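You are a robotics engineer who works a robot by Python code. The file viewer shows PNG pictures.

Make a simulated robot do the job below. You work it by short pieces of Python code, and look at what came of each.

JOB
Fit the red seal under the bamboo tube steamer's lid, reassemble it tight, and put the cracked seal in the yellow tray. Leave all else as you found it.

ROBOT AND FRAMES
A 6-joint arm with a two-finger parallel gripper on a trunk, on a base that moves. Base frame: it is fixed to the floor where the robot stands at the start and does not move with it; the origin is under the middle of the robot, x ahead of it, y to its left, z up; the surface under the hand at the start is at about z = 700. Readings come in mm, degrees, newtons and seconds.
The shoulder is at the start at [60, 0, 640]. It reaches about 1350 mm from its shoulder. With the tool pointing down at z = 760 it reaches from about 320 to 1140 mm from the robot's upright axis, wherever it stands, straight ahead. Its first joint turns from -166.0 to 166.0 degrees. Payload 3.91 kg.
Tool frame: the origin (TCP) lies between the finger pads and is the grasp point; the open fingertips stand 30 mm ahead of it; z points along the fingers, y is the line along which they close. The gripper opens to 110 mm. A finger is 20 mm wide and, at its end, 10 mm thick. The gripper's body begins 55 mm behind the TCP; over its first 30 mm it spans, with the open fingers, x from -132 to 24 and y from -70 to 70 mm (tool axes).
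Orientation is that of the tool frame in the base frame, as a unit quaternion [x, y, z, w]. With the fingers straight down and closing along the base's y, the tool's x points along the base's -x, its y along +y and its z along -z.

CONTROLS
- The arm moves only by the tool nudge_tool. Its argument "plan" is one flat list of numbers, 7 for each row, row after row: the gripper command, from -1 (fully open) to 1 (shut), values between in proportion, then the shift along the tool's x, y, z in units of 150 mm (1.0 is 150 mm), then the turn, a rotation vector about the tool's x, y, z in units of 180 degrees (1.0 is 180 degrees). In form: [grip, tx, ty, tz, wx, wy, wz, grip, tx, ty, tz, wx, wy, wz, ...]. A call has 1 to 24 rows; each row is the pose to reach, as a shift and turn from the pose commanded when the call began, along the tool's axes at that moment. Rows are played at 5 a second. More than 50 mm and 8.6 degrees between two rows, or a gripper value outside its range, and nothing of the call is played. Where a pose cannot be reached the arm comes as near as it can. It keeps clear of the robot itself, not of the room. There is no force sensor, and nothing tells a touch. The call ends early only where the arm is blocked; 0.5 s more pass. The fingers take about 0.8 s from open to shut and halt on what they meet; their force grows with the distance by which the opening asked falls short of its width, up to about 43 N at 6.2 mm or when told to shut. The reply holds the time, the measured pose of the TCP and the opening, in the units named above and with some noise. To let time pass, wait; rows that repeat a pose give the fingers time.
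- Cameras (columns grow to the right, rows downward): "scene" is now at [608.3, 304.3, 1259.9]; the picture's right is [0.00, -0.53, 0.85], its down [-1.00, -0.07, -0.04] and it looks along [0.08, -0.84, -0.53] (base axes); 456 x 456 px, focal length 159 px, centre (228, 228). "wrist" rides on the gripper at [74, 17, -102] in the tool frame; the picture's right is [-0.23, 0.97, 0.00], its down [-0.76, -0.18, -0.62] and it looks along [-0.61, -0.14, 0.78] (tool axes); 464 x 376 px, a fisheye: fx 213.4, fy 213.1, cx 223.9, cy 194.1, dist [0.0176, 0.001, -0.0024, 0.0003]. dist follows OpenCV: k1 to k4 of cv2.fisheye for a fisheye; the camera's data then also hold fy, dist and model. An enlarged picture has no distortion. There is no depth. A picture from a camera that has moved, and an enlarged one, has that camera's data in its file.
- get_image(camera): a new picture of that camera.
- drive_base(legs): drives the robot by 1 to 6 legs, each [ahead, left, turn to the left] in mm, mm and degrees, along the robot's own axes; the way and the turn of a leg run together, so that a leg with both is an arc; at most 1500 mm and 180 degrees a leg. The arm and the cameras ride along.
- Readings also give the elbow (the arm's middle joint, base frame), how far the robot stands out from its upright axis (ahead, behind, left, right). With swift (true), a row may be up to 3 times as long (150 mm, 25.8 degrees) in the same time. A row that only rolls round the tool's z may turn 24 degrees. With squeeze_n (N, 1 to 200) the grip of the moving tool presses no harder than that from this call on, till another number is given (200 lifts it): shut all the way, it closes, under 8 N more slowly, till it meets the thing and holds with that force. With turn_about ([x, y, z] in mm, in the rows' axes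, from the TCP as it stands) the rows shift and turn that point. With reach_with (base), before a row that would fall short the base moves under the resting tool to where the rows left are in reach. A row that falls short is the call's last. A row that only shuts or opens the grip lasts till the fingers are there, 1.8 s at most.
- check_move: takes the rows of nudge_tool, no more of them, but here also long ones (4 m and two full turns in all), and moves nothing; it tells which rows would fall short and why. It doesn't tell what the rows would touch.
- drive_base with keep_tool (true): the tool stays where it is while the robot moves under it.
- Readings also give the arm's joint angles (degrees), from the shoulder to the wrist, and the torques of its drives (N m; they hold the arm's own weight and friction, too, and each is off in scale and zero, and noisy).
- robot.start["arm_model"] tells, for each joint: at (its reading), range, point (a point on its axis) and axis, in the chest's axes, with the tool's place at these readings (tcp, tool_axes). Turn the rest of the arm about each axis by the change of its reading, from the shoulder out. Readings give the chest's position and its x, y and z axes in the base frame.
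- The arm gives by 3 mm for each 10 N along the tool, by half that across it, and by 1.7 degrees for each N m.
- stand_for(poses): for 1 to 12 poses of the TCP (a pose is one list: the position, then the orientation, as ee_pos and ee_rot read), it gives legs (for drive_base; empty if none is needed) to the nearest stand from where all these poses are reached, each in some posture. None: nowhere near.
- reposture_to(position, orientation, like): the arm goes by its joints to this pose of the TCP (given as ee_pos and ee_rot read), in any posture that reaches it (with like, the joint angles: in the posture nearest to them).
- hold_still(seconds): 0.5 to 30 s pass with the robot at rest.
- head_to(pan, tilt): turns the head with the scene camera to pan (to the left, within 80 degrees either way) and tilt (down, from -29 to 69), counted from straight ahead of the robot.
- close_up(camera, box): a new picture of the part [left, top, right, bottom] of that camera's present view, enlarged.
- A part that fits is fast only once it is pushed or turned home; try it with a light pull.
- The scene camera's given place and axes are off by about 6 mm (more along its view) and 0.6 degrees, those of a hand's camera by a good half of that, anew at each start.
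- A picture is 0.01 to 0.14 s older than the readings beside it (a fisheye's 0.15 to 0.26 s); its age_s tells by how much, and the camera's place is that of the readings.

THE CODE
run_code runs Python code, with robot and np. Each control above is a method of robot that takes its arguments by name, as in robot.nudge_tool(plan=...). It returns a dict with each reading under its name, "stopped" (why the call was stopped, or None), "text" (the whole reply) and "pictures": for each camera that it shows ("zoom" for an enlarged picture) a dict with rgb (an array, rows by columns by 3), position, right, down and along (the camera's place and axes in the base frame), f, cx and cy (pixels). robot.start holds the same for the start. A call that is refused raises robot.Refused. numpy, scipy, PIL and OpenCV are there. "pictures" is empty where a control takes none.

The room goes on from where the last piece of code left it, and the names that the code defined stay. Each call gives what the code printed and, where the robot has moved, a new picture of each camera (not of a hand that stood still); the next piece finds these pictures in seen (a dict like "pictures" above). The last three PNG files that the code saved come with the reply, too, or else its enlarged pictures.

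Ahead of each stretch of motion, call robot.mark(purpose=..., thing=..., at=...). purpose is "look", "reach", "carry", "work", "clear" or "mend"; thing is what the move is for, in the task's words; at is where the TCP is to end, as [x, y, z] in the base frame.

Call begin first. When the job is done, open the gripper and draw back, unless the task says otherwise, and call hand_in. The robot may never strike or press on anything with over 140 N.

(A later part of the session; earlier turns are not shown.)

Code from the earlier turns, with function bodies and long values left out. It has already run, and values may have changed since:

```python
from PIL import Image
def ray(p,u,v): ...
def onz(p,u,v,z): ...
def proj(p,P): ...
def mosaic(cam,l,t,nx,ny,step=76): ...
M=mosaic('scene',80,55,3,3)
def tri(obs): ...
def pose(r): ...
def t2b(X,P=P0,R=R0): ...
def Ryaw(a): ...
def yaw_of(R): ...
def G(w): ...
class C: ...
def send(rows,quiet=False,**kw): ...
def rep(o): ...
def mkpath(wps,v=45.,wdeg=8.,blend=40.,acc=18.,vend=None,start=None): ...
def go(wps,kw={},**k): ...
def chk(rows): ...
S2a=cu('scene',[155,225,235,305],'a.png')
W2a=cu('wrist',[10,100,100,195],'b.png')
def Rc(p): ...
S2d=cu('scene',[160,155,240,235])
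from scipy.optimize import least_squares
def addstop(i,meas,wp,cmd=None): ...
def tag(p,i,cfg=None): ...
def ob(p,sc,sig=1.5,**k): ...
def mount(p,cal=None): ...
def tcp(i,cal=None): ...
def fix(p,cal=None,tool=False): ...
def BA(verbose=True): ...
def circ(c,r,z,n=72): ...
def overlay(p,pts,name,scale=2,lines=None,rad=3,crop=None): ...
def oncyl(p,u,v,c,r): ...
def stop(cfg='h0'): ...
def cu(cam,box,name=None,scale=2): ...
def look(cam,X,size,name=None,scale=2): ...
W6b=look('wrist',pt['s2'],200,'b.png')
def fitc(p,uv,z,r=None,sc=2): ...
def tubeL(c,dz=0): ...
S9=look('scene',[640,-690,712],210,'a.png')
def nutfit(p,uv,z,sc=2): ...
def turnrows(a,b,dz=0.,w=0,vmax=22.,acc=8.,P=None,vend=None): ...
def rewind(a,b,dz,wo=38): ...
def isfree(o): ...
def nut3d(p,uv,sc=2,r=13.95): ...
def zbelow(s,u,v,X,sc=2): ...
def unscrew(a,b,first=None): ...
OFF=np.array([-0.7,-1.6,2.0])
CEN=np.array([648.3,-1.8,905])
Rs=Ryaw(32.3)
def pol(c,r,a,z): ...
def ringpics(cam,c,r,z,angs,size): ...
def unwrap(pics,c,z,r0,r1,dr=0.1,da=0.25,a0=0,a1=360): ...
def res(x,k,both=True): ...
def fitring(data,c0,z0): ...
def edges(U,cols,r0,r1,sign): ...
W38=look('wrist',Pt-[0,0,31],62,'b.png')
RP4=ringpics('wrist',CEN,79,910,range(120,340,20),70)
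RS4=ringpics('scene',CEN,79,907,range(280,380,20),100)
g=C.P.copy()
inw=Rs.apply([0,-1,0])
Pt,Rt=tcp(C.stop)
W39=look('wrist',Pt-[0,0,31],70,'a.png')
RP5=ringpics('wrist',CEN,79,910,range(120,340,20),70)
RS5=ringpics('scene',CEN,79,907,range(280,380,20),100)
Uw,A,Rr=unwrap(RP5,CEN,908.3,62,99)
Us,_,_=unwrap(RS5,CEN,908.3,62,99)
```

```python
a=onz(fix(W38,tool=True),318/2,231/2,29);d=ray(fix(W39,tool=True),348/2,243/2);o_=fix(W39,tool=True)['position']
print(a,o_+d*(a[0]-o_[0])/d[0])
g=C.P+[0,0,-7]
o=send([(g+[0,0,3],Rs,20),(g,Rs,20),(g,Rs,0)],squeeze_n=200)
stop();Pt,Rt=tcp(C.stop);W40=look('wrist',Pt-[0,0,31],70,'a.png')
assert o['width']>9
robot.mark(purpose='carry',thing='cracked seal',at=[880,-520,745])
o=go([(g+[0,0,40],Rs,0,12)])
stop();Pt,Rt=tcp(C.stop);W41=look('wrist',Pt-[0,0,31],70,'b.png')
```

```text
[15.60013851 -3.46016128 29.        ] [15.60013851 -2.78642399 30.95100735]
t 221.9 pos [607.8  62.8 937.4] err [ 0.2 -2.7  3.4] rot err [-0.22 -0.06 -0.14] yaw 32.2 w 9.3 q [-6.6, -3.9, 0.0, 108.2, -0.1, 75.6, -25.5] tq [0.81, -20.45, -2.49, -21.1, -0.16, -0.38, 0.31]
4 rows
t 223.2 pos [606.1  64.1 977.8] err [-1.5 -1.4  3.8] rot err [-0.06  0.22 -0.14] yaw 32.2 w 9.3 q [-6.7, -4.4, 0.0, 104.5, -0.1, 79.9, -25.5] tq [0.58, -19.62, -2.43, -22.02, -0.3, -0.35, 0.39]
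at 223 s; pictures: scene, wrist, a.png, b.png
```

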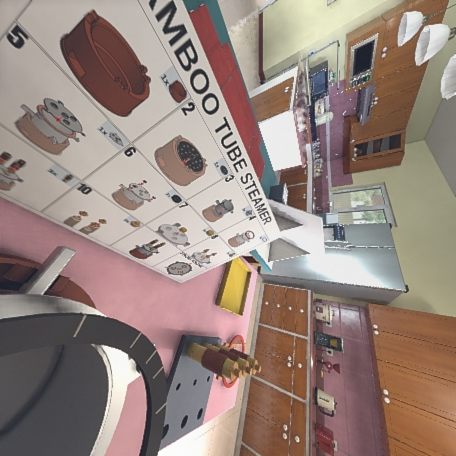

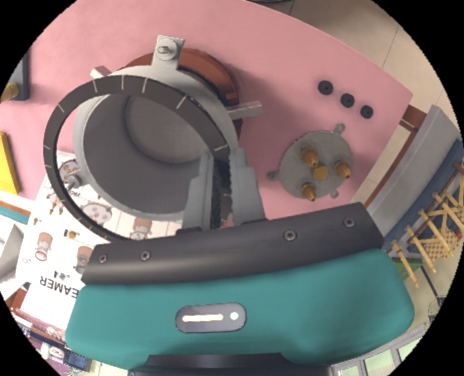

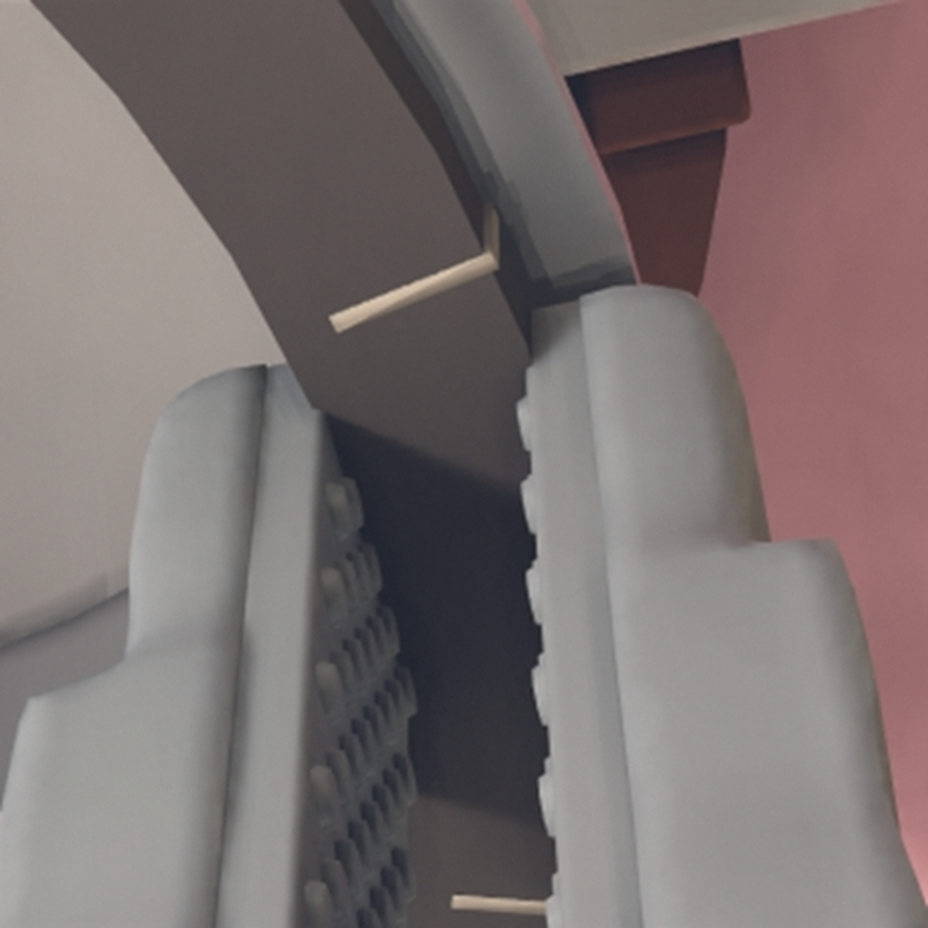

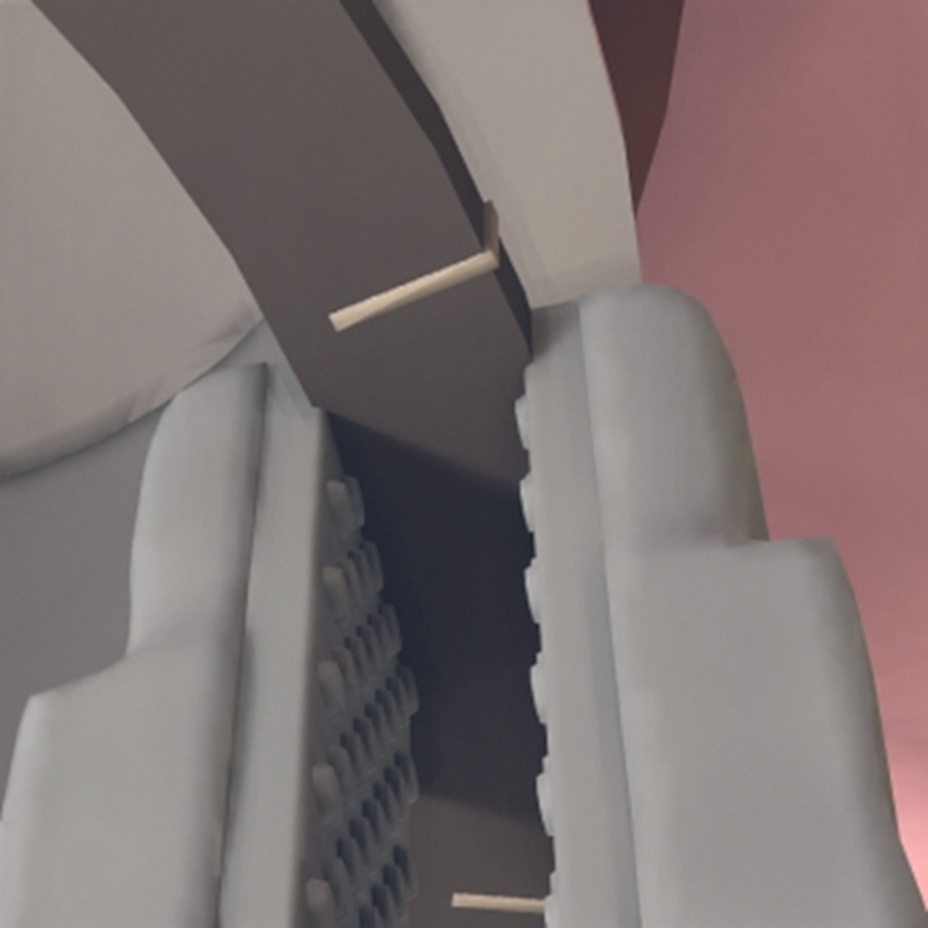

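```python
RP6=ringpics('wrist',CEN,79,905,range(0,360,24),62);RS6=ringpics('scene',CEN,79,905,range(260,400,20),76)
Uw,A,Rr=unwrap(RP6,CEN,906.9,62,95);Us,_,_=unwrap(RS6,CEN,906.9,62,95)
Image.fromarray(np.vstack([Uw,Us])).save('b.png')
for a,b in[((164,355),(835,770)),((320,372),(612,830))]:
    print(tri([(fix(S2d),*a),(fix(W2a),b[0]/2,b[1]/2)]))
S41=look('scene',[920,-580,710],76,'a.png')
for z in(720,725):print([onz(fix(S2d),u,v,z).round() for u,v in[(163,97),(318,165),(320,372),(164,355)]])
```

```text
(array([ 806.88133001, -481.25682358,  709.80801663]), [5.0, 5.0])
(array([ 811.40440861, -680.13239914,  722.39923339]), [1.7, 1.7])
[array([1014., -473.,  720.]), array([1020., -682.,  720.]), array([ 812., -686.,  720.]), array([ 804., -478.,  720.])]
[array([1011., -468.,  725.]), array([1017., -676.,  725.]), array([ 811., -679.,  725.]), array([ 803., -473.,  725.])]
at 223 s; pictures: b.png, a.png
```

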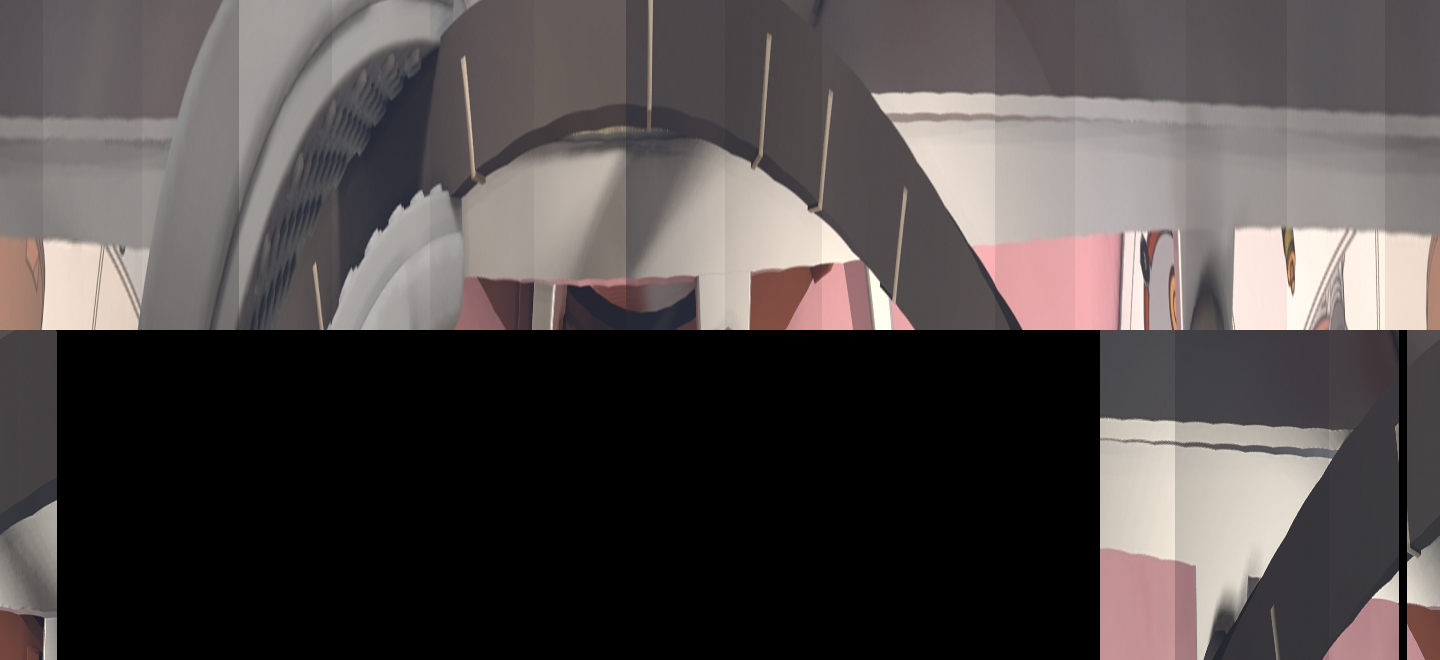

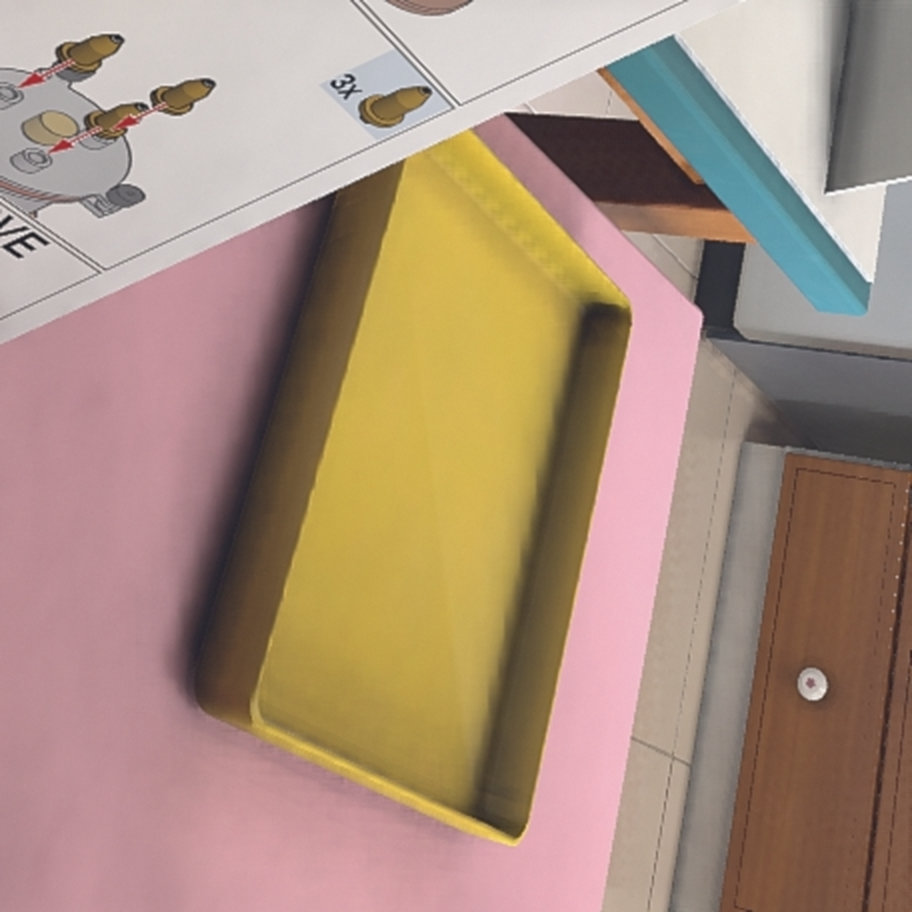

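```python
m=fix(M);b1=onz(m,42,680,699);b2=onz(m,690,850,699);e=(b2-b1)/np.linalg.norm(b2-b1)
d=ray(m,960,592);top=m['position']+d*((b2-m['position'])@e)/(d@e);print(b1,b2,top)
assert top[0]>930
Rt1=Ryaw(46.7);TR=np.array([910,-573.]);d=pol(TR,82,136.7,775)
robot.mark(purpose='carry',thing='cracked seal',at=[d[0],d[1],733])
o=go([([625,20,1010],Rs),([740,-290,1005],Ryaw(40)),([d[0]-8,d[1]+12,940],Rt1),(d+[0,0,50]-OFF,Rt1),(d-OFF,Rt1,None,22)],blend=60,v=42,acc=14)
stop();Pt,Rt=tcp(C.stop);print(Pt)
W42=look('wrist',[*TR,725],260,'a.png');S42=look('scene',[*(TR+[70,-50]),720],260,'b.png')
```

```text
[805.85848175 141.44202285 699.        ] [ 823.94190159 -283.25526224  699.        ] [ 969.21800669 -277.06947087  958.94794558]
22 rows
t 228.8 pos [ 851.2 -515.9  775.4] err [ 0.2 -0.7  2.4] rot err [ 0.09 -0.21  0.07] yaw 46.8 w 9.3 q [33.2, 37.6, 0.0, 67.3, 0.2, 74.7, -79.9] tq [0.44, -57.87, -1.96, -21.82, -0.19, -0.27, 0.38]
[ 851.07574694 -516.18536031  774.91487057]
at 229 s; pictures: scene, wrist, a.png, b.png
```

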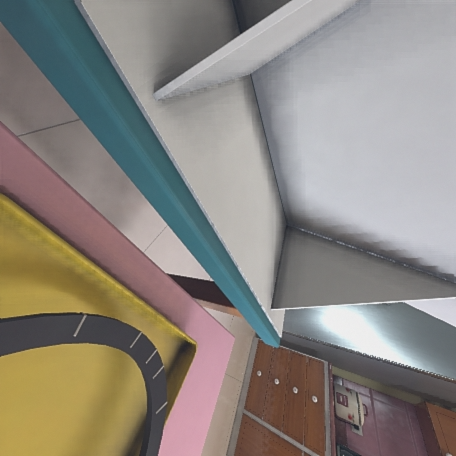

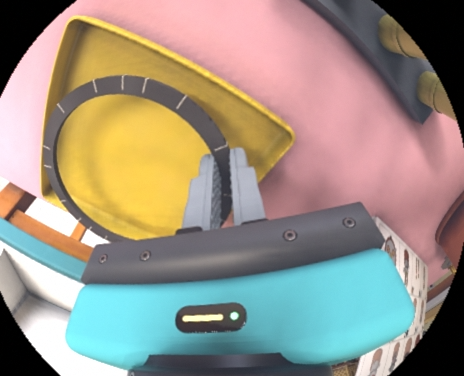

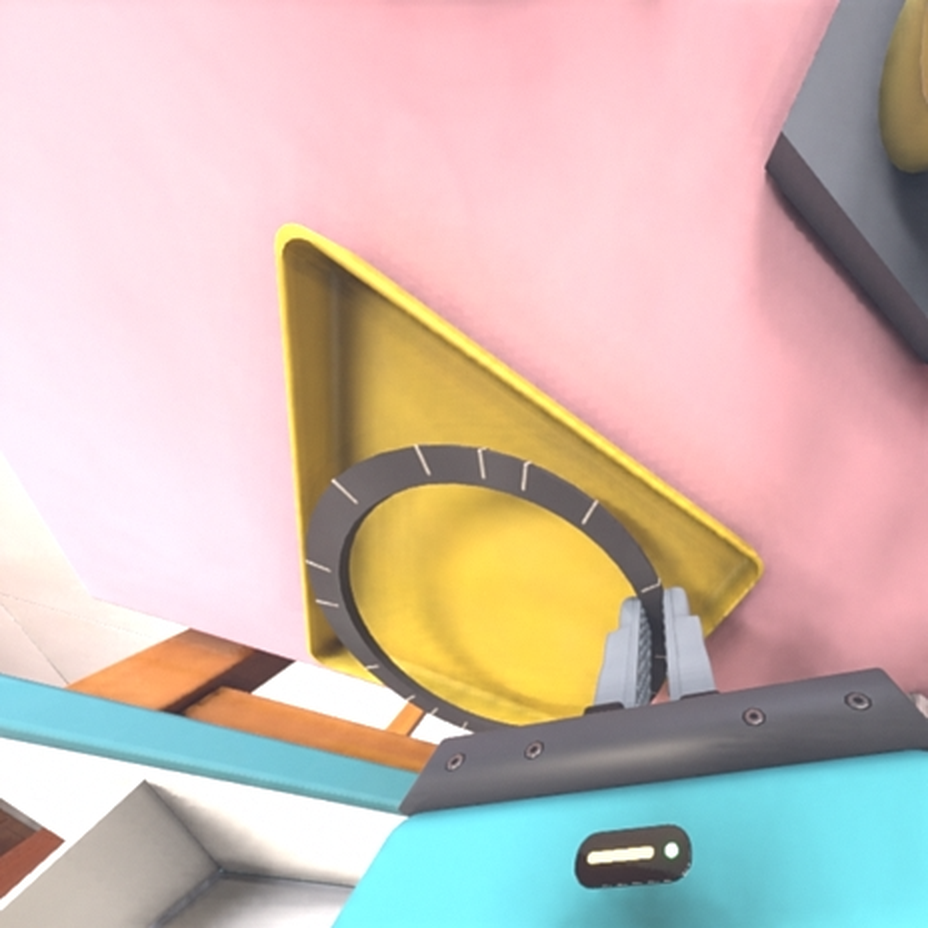

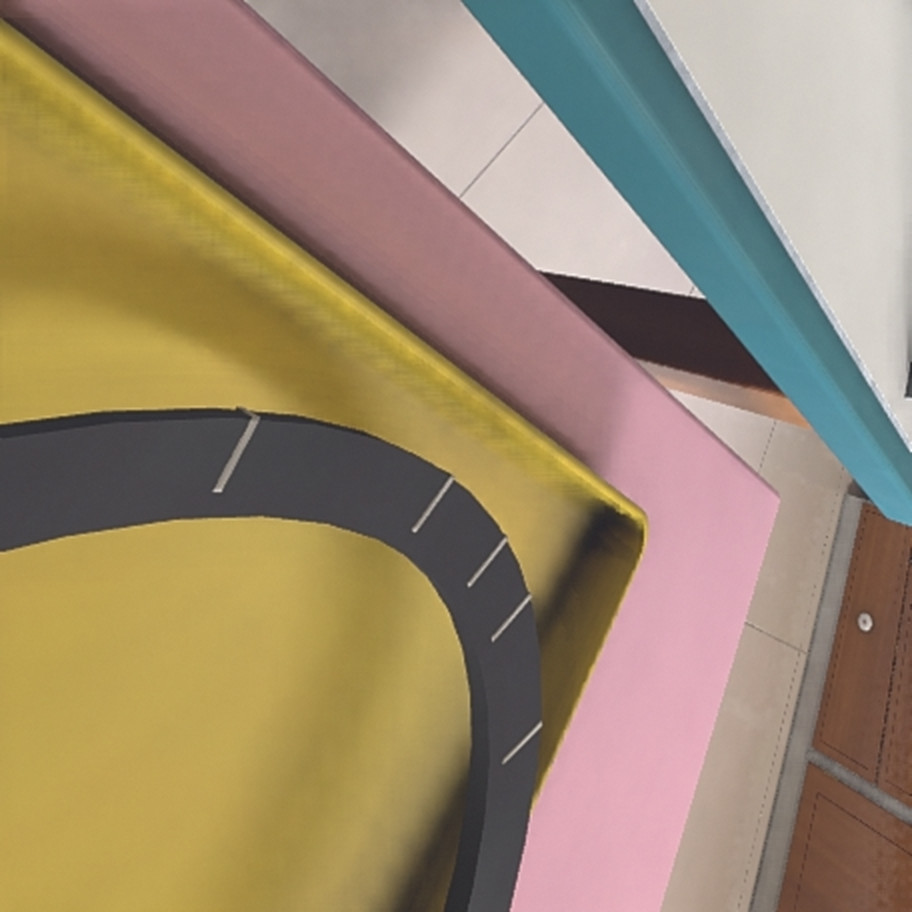

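```python
w=fix(W42);s=fix(S42)
print(tri([(w,285/2,226/2),(fix(S2d),320,372)]),tri([(w,763/2,565/2),(fix(S2d),164,355)]),tri([(w,310/2,660/2),(s,647/2,522/2),(fix(S2d),318,165)]))
z=725
K=np.array([onz(w,285/2,226/2,z),onz(w,763/2,565/2,z),onz(w,310/2,660/2,z)]);print(K.round(1),'centre',(K[1]+K[2])/2)
print('ring',fitc(w,[(416,445),(525,461),(597,502),(660,585),(333,481),(306,563),(316,603),(368,668),(410,702),(465,729)],Pt[2]-25), Pt+Rt.apply([0,-82,0]))
```

```text
(array([ 811.09664173, -677.04807929,  726.78299539]), [0.6, 0.6]) (array([ 805.6003048 , -476.00809985,  722.41971159]), [1.7, 1.7]) (array([1017.64785631, -676.46175624,  723.48289511]), [1.2, 2.0, 0.8])
[[ 812.  -678.4  725. ]
 [ 807.  -477.2  725. ]
 [1017.  -676.7  725. ]] centre [ 911.99368915 -576.9464384   725.        ]
ring (array([ 908.83, -571.28,   87.12]), np.float64(1.59)) [ 910.79612129 -572.37677866  774.95216929]
at 229 s; pictures: none, as the robot has not moved
```

```python
g=C.P+[1,-4,732.6-Pt[2]]
o=go([(g+[0,0,25],Rt1,0,14),(g,Rt1,0,9)],blend=8)
stop();Pt,Rt=tcp(C.stop);W43=look('wrist',Pt-[0,0,31],90,'a.png')
def fit3(obs,r=None):
    def res(x):
        return np.array([np.linalg.norm(onz(p,u/2,v/2,x[2])[:2]-x[:2])-(r or x[3]) for p,L in obs for u,v in L])
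    s=least_squares(res,[640,-690,715,88][:3 if r else 4]);return s.x.round(2),np.abs(s.fun).max().round(2)
obs=[(fix(S9),[(340,48),(165,92),(65,190),(35,310),(62,445),(180,575),(300,630),(440,657),(600,612),(700,495),(727,380),(690,255),(580,128),(470,70)]),
(fix(W6b),[(277,880),(295,833),(345,797),(410,784),(480,798),(535,826)]),
(fix(S2a),[(722,92),(790,135),(821,260),(790,385),(715,442)]),(fix(W2a),[(222,605),(240,572),(535,745),(480,771),(400,762),(300,712)])]
print(fit3(obs),fit3(obs,88.2))
print('inner',fit3([(fix(S9),[(370,97),(230,130),(150,225),(130,330),(165,460),(260,560),(440,613),(600,570),(690,450),(695,330),(610,190),(500,118)])],76))
s=fix(S9)
print('rails',[onz(s,u/2,v/2,709).round() for u,v in[(582,68),(599,91),(0,387),(0,457),(740,301),(751,318),(352,741),(378,750)]])
```

```text
5 rows
t 230.3 pos [ 850.6 -520.9  733.8] err [-1.4 -1.7  3.1] rot err [-0.12 -0.3  -0.03] yaw 46.7 w 9.3 q [33.4, 38.8, 0.0, 69.6, 0.1, 71.0, -80.1] tq [0.67, -56.81, -2.56, -20.39, -0.07, -0.11, 0.43]
(array([ 654.64, -716.67,  718.2 ,   86.83]), np.float64(4.43)) (array([ 654.59, -718.6 ,  715.85]), np.float64(5.16))
inner (array([ 654.  , -719.08,  713.27]), np.float64(0.99))
rails [array([ 714., -815.,  709.]), array([ 706., -816.,  709.]), array([ 704., -641.,  709.]), array([ 693., -632.,  709.]), array([ 615., -820.,  709.]), array([ 606., -820.,  709.]), array([ 600., -622.,  709.]), array([ 593., -624.,  709.])]
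at 230 s; pictures: scene, wrist, a.png
```

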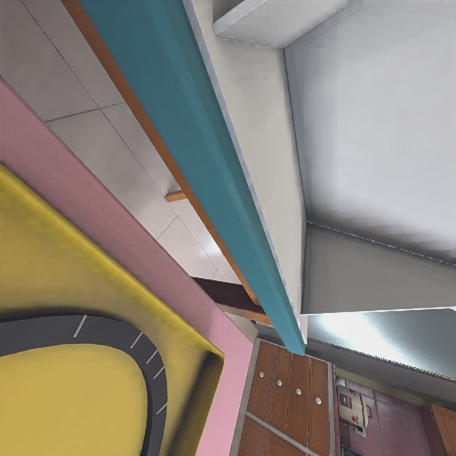

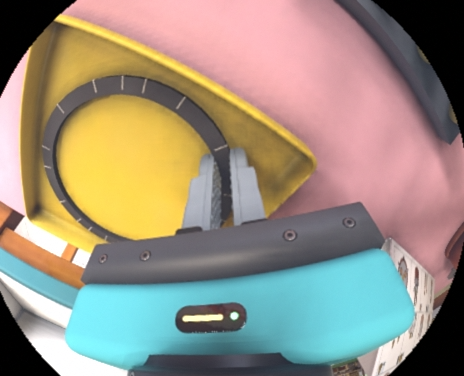

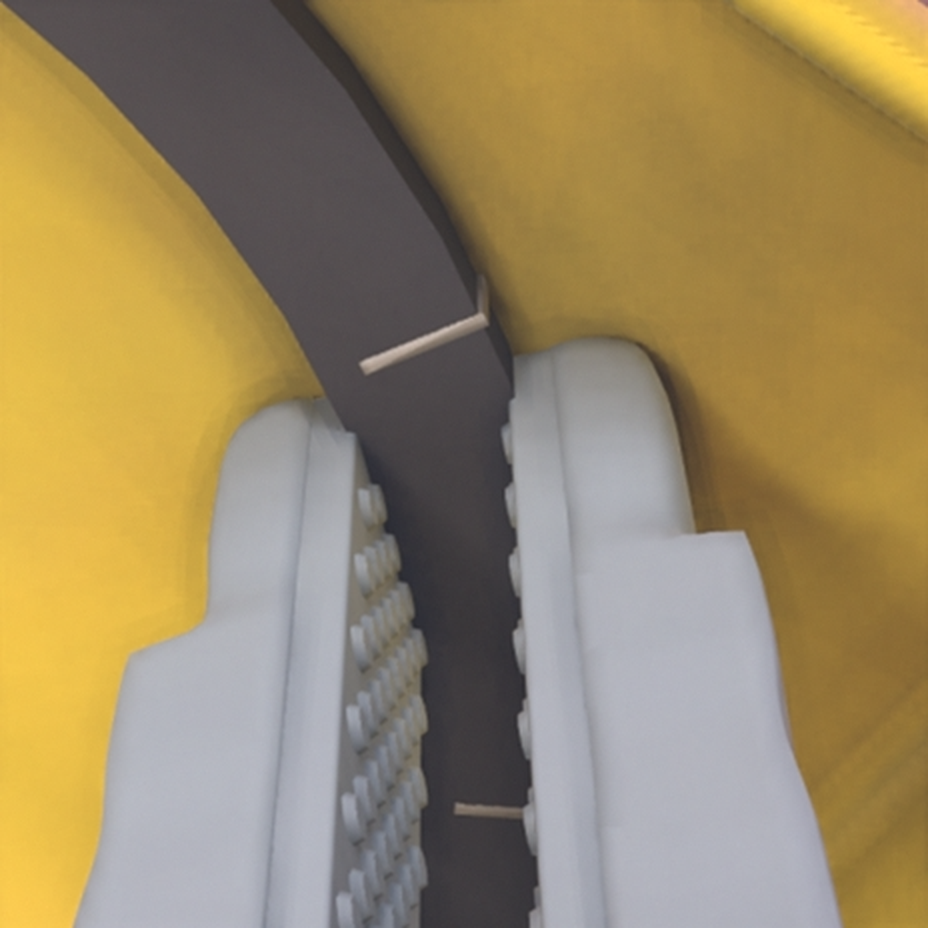

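```python
robot.mark(purpose='clear',thing='cracked seal',at=[850,-521,810])
g=C.P.copy();send([(g,Rt1,21)],quiet=True)
RC=np.array([654.3,-718.8]);Rn=Ryaw(-86.4);d=pol(RC,82,3.6,756)
robot.mark(purpose='reach',thing='red seal',at=[d[0],d[1],740])
o=go([(g+[0,0,60],Ryaw(40),22),([805,-630,850],Ryaw(-25),24),(d+[0,0,50]-OFF,Ryaw(-82),24),(d-OFF,Rn,24,18)],blend=35,wdeg=8.5)
stop();Pt,Rt=tcp(C.stop);print(Pt)
W44=look('wrist',Pt-[0,0,38],80,'a.png')
RP7=ringpics('wrist',RC,82,714,range(0,260,20),70);RS7=ringpics('scene',RC,82,714,range(160,280,20),100)
Uw,A,Rr=unwrap(RP7,RC,714,62,99);Us,_,_=unwrap(RS7,RC,714,62,99)
Image.fromarray(np.vstack([Uw,Us])).save('b.png')
```

```text
20 rows
t 235.4 pos [ 736.9 -714.2  756.2] err [ 0.1 -2.1  2.2] rot err [ 0.08 -0.08 -0.04] yaw -86.4 w 23.1 q [46.6, 42.6, 0.0, 60.3, 0.2, 76.7, 39.8] tq [1.02, -61.75, -2.45, -21.13, -0.37, -0.39, 0.31]
[ 737.54991751 -713.89921677  756.17120773]
at 235 s; pictures: scene, wrist, a.png, b.png
```

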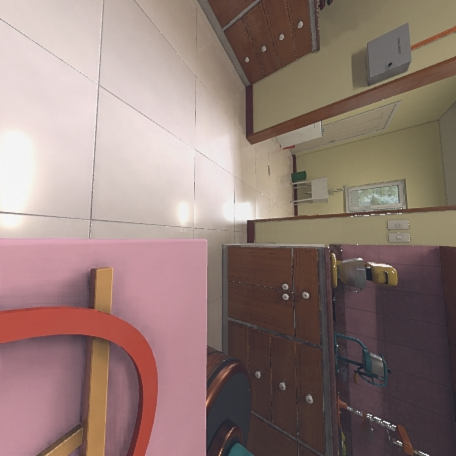

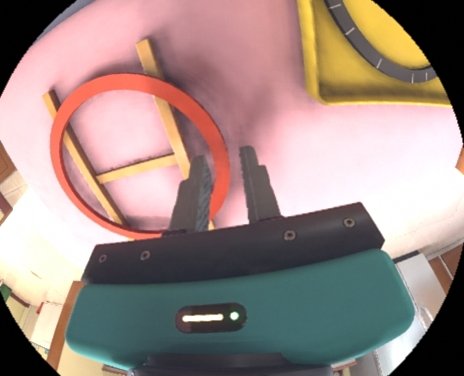

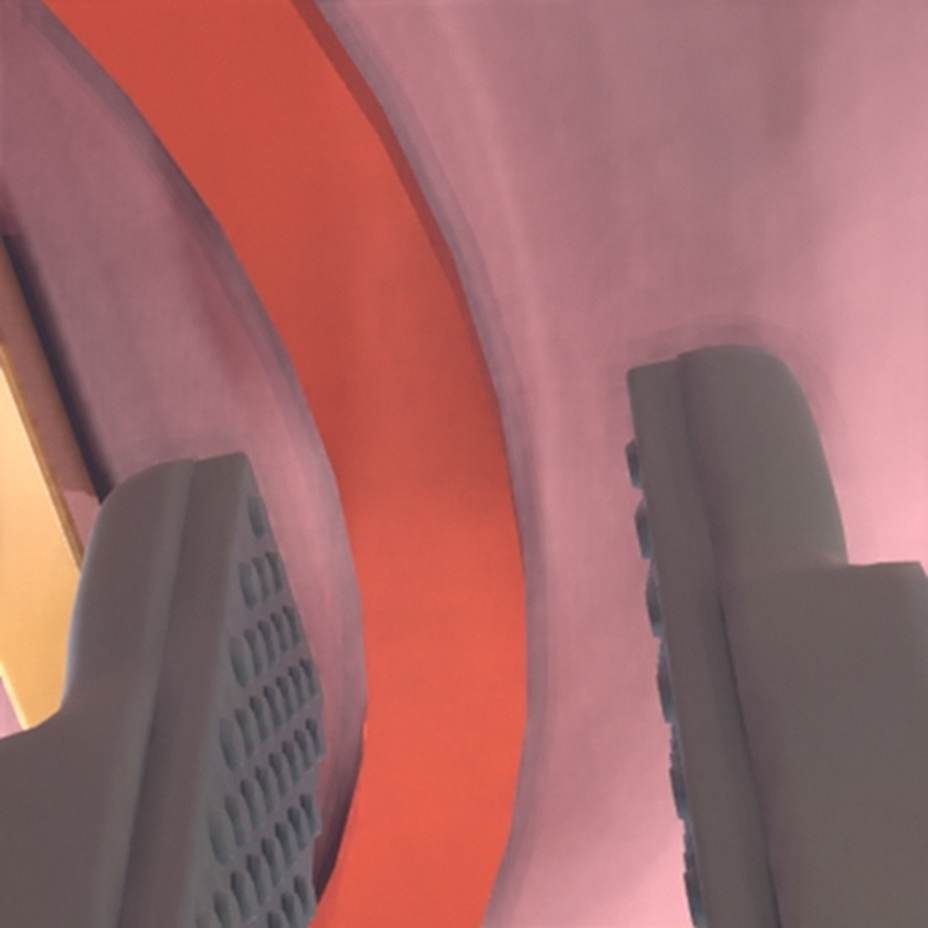

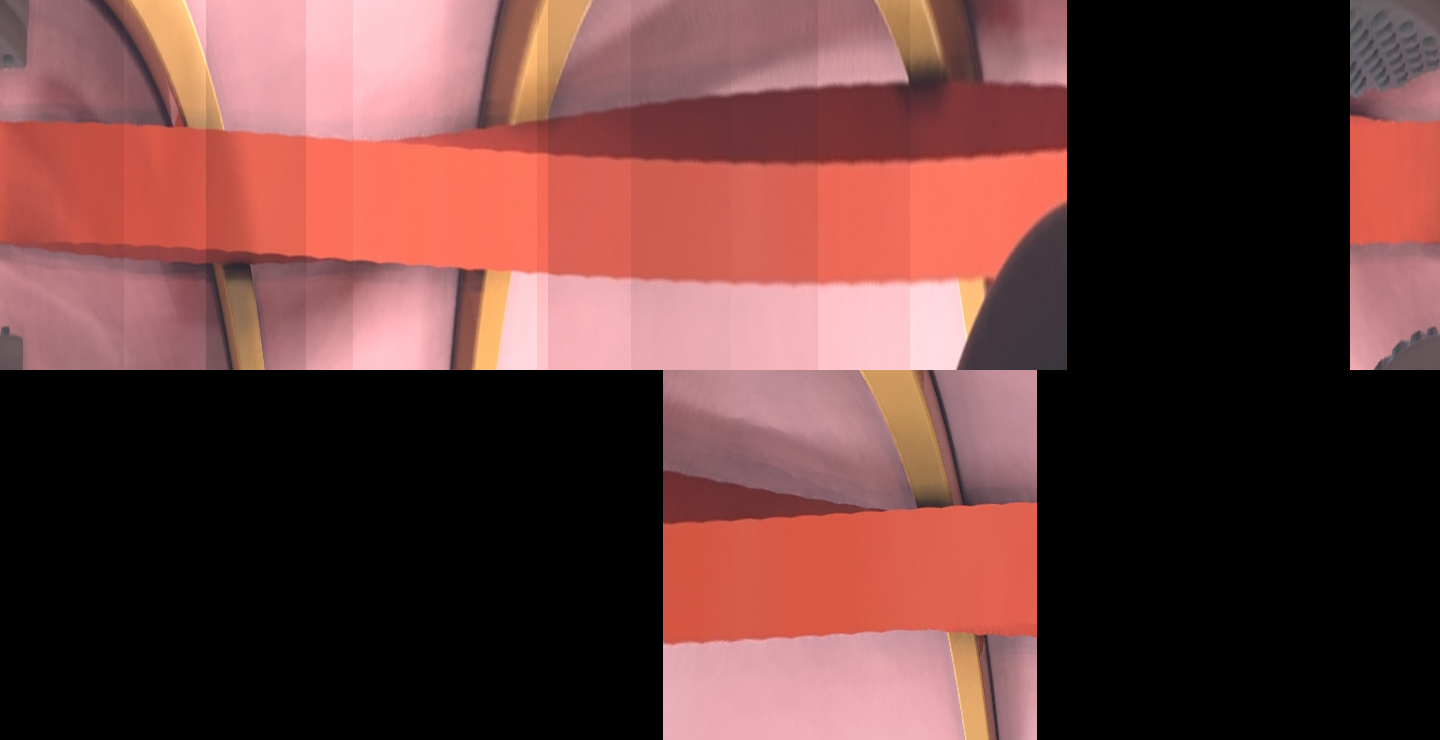

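```python
cw=fix(RP7[0])['position'];cs=fix(RS7[0])['position']
dw=[(cw,76.,[(0,122),(25,123),(50,129),(90,141),(125,152),(160,160),(200,164),(240,160),(262,152),(345,120)]),(cw,88.1,[(0,241),(25,243),(50,249),(90,260),(125,271),(160,280),(200,284),(240,279),(345,243)])]
ds=[(cs,76.,[(168,153),(200,146),(230,138),(257,132)]),(cs,88.1,[(168,274),(200,267),(225,260)])]
print(fitring(dw,RC,714));x,e=fitring(dw+ds,RC,714);print(x,e,'tool',Rt.inv().apply(x-Pt).round(2));XR=x
for cam,L in[(cw,[(160,104),(200,88),(225,83),(260,86)]),(cs,[(168,101),(200,127)])]:
    for a,row in L:
        X=pol(RC,62+row/10,a,714);f=lambda z:np.linalg.norm((cam+(X-cam)*(z[0]-cam[2])/(X[2]-cam[2]))[:2]-x[:2])-76
        print((x[2]-least_squares(f,[709]).x[0]).round(2),end=' ')
# bare pot: lip and flange heights
cw6=fix(RP6[0])['position'];cs6=fix(RS6[0])['position']
print('\nlip inner',fitring([(cw6,72.,[(0,117),(25,119),(225,93),(250,94),(280,99),(320,107),(355,116)]),(cs6,72.,[(278,89),(300,92),(330,99)])],CEN,906.9))
def fitring2(data,c0,z0,c):
    def res(x):
        return np.array([np.linalg.norm((cam+(pol(c0,62+row/10,a,z0)-cam)*(x[0]-cam[2])/(z0-cam[2]))[:2]-c[:2])-x[1] for cam,L in data for a,row in L])
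    s=least_squares(res,[z0,80]);return s.x.round(2),np.abs(s.fun).max().round(2)
cl=fitring([(cw6,72.,[(0,117),(25,119),(225,93),(250,94),(280,99),(320,107),(355,116)]),(cs6,72.,[(278,89),(300,92),(330,99)])],CEN,906.9)[0]
print('flange z,r',fitring2([(cw6,[(15,240),(35,247),(120,277),(150,280),(170,277),(200,265),(250,245),(275,234),(330,229),(355,235)]),(cs6,[(278,219),(295,233),(8,278)])],CEN,906.9,cl))
```

```text
(array([ 652.54, -718.9 ,  714.54]), np.float64(0.34))
[ 653.06 -718.59  714.83] 0.86 tool [  0.56 -84.73  41.11]
6.14 5.77 5.68 5.55 6.76 7.73 
lip inner (array([ 6.4854e+02, -4.5000e-01,  9.0815e+02]), np.float64(0.73))
flange z,r (array([903.56,  88.95]), np.float64(0.9))
at 235 s; pictures: none, as the robot has not moved
```

```python
g=C.P+Rn.apply([0.5,-2.9,13.8])
o=go([(g+[0,0,6],Rn,22,8),(g,Rn,22,6)],blend=3)
o=send([(g,Rn,0)])
stop();Pt,Rt=tcp(C.stop);W45=look('wrist',Pt-[0,0,31],70,'a.png')
assert o['width']>8
robot.mark(purpose='carry',thing='red seal',at=[730,1.5,938])
o=go([(g+[0,0,25],Rn,0,12)])
stop();Pt,Rt=tcp(C.stop);W46=look('wrist',Pt-[0,0,31],70,'b.png')
c=Pt+Rt.apply([0,-82,27.5])
RP8=ringpics('wrist',c,82,c[2],range(0,260,20),70);RS8=ringpics('scene',c,82,c[2],range(160,280,20),100)
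Uw,A,Rr=unwrap(RP8,c,c[2],62,99);Us,_,_=unwrap(RS8,c,c[2],62,99)
Image.fromarray(np.vstack([Uw,Us])).save('c.png');c8=c
```

```text
3 rows
t 236.6 pos [ 734.6 -713.6  744. ] err [ 0.7 -1.9  3.8] rot err [0.16 0.01 0.05] yaw -86.4 w 21.9 q [46.7, 42.6, 0.0, 61.7, 0.2, 75.4, 39.7] tq [0.86, -61.4, -2.33, -21.16, -0.41, -0.34, 0.34]
t 237.2 pos [ 735.1 -713.7  741.7] err [ 1.2 -2.   1.5] rot err [ 0.16  0.01 -0.04] yaw -86.4 w 9.2 q [46.7, 42.7, 0.0, 61.6, 0.2, 75.5, 39.7] tq [0.57, -61.77, -2.31, -21.27, -0.27, -0.29, 0.37]
3 rows
t 238.3 pos [ 734.8 -713.3  766.2] err [ 0.9 -1.6  1. ] rot err [ 0.17 -0.16 -0.04] yaw -86.4 w 9.2 q [46.7, 42.1, 0.0, 60.1, 0.2, 77.6, 39.7] tq [0.74, -62.09, -2.49, -21.62, -0.34, -0.24, 0.33]
at 238 s; pictures: scene, wrist, a.png, b.png, c.png
```

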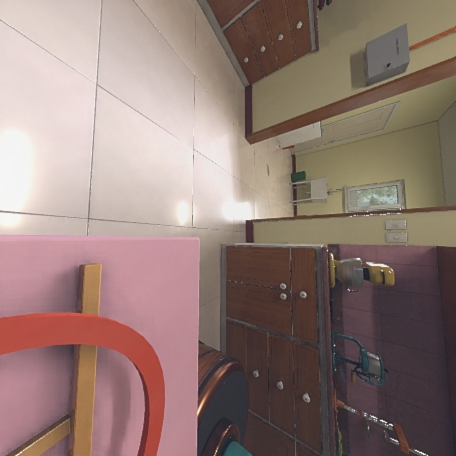

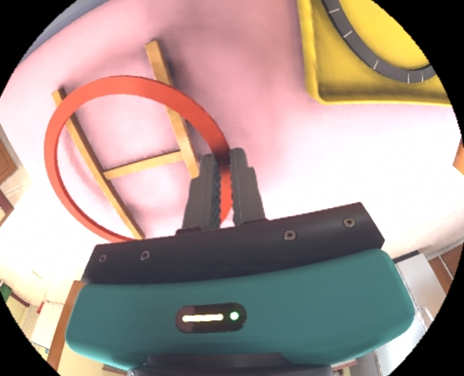

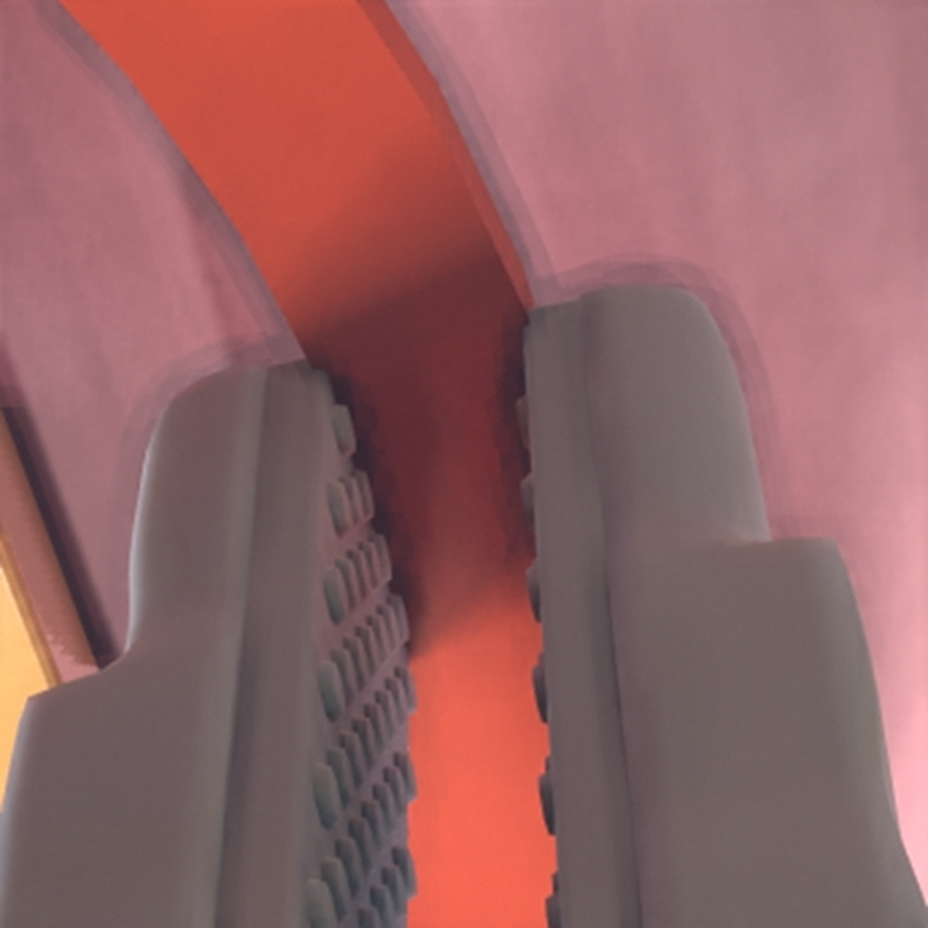

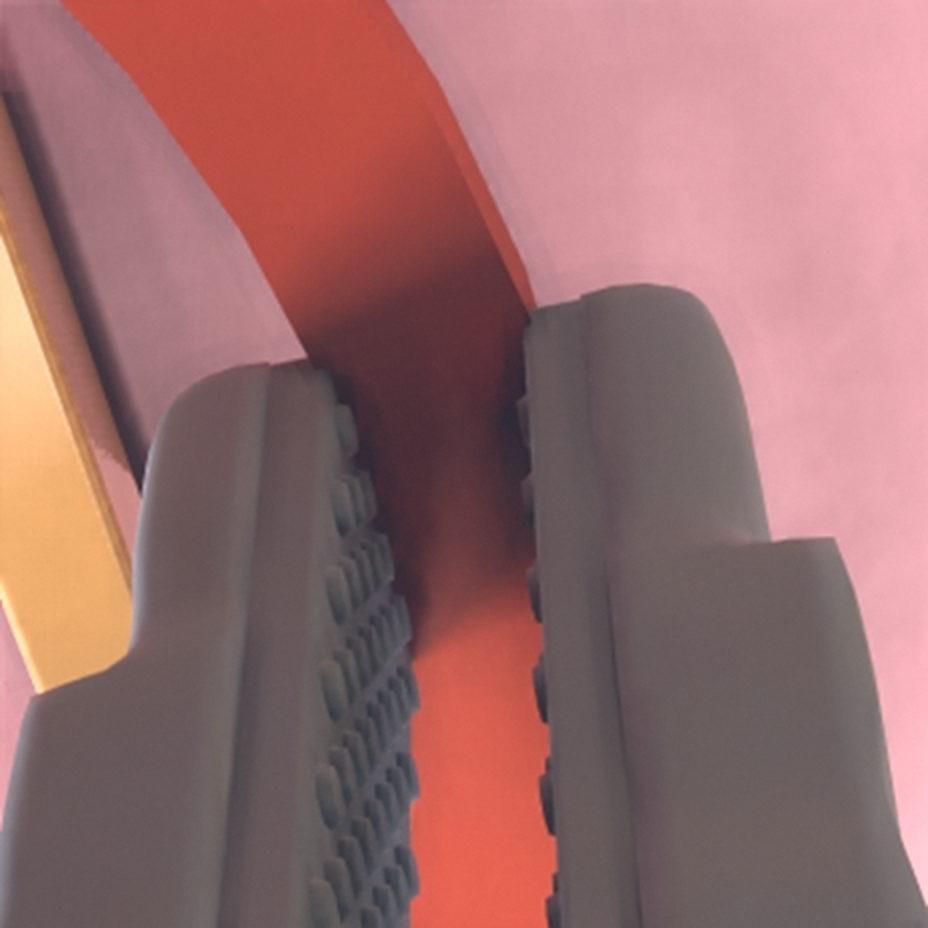

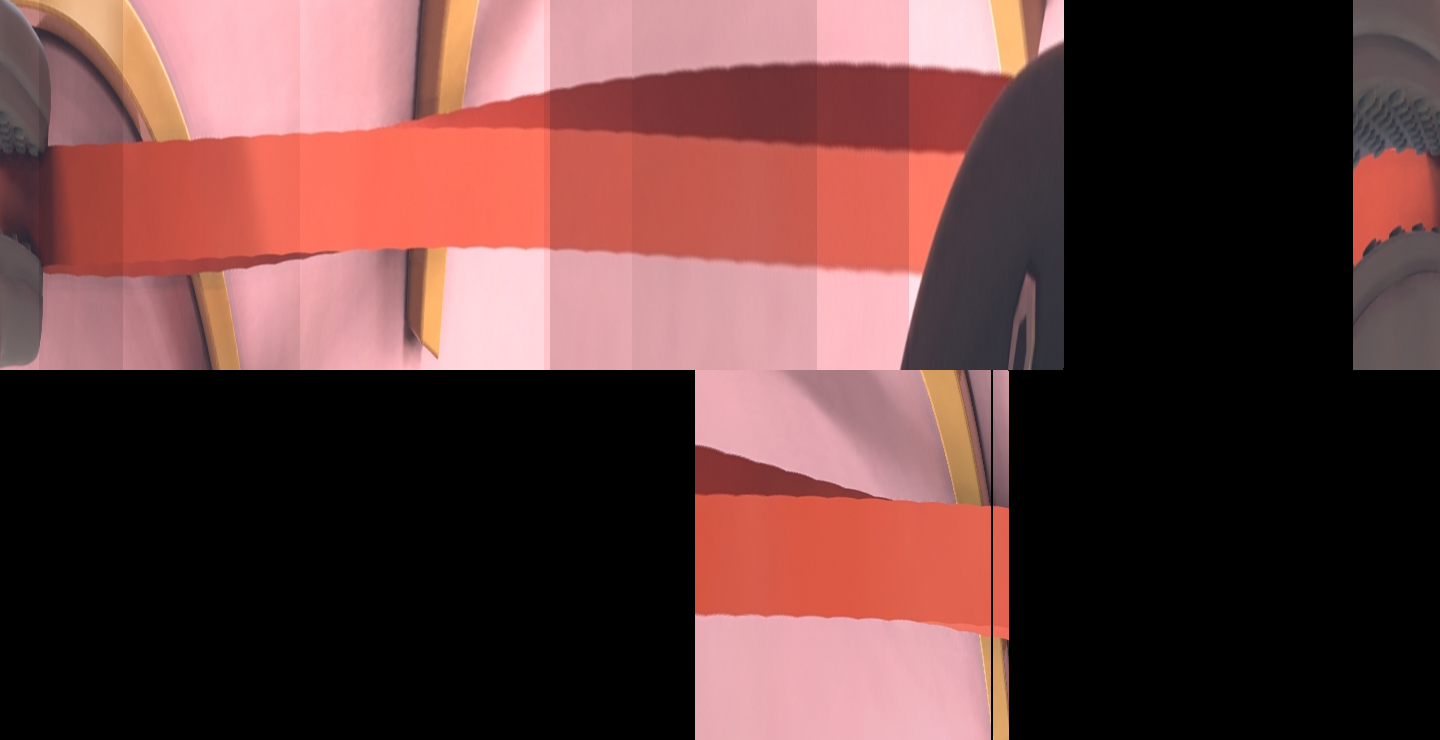

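```python
cw=fix(RP8[0])['position'];cs=fix(RS8[0])['position']
d8=[(cw,76.,[(15,147),(40,142),(70,135),(105,128),(135,128),(170,137),(205,147),(235,153)]),(cw,88.1,[(15,265),(40,262),(70,255),(105,248),(135,249),(170,257),(205,268),(228,273)]),
(cs,76.,[(175,124),(200,126),(230,131),(250,137)]),(cs,88.1,[(175,244),(200,247),(228,251)])]
def fittilt(data,c0,z0):
    def res(x):
        n=np.array([-x[3],-x[4],1.]);n/=np.linalg.norm(n);r=[]
        for cam,rad,L in data:
            for a,row in L:
                d=pol(c0,62+row/10,a,z0)-cam;X=cam+d*((x[:3]-cam)@n)/(d@n);r.append(np.linalg.norm(X-x[:3])-rad)
        return np.array(r)
    s=least_squares(res,[c0[0],c0[1],z0,0,0]);return s.x[:3].round(2),np.degrees(s.x[3:]).round(2),np.abs(s.fun).max().round(2)
x,t,e=fittilt(d8,c8,c8[2]);print(x,t,e);RIN=Rt.inv().apply(x-Pt);print('in tool',RIN)
Rq=Ryaw(-87.7);PC=np.array([648.4,-1.4,906.9])
d=np.array([PC[0],PC[1],919.5])-Rq.apply(RIN);print(d)
g=C.P.copy()
o=go([([735,-712,975],Rn),([732,-330,1015],Rq),([d[0]+.5,d[1]+1,1010],Rq),(d+[0,0,25]-OFF,Rq,None,25),(d-OFF,Rq,None,10)],blend=60,v=42,acc=13)
stop();Pt,Rt=tcp(C.stop);print(Pt)
c=Pt+Rt.apply(RIN);c9=c
RP9=ringpics('wrist',c,80,c[2]-5,range(0,260,20),75);RS9=ringpics('scene',c,80,c[2]-5,range(160,300,20),110)
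Uw,A,Rr=unwrap(RP9,c,c[2],55,99);Us,_,_=unwrap(RS9,c,c[2],55,99)
Image.fromarray(np.vstack([Uw,Us])).save('c.png')
W47=look('wrist',pol(PC,60,120,910),200,'a.png')
```

```text
[ 655.19 -718.63  741.13] [0.55 0.15] 0.84
in tool [ -1.06005781 -79.97392731  25.47757127]
[728.2669579    2.86870089 944.97757127]
28 rows
t 245.8 pos [730.5   3.5 945.1] err [ 1.5 -1.   2.1] rot err [0.08 0.08 0.29] yaw -87.4 w 9.2 q [-0.3, 7.2, 0.0, 94.9, 0.0, 77.7, 87.7] tq [0.38, -30.64, -2.45, -22.07, -0.51, -0.18, 0.37]
[730.0153873    2.96245374 945.64073295]
at 246 s; pictures: scene, wrist, c.png, a.png
```

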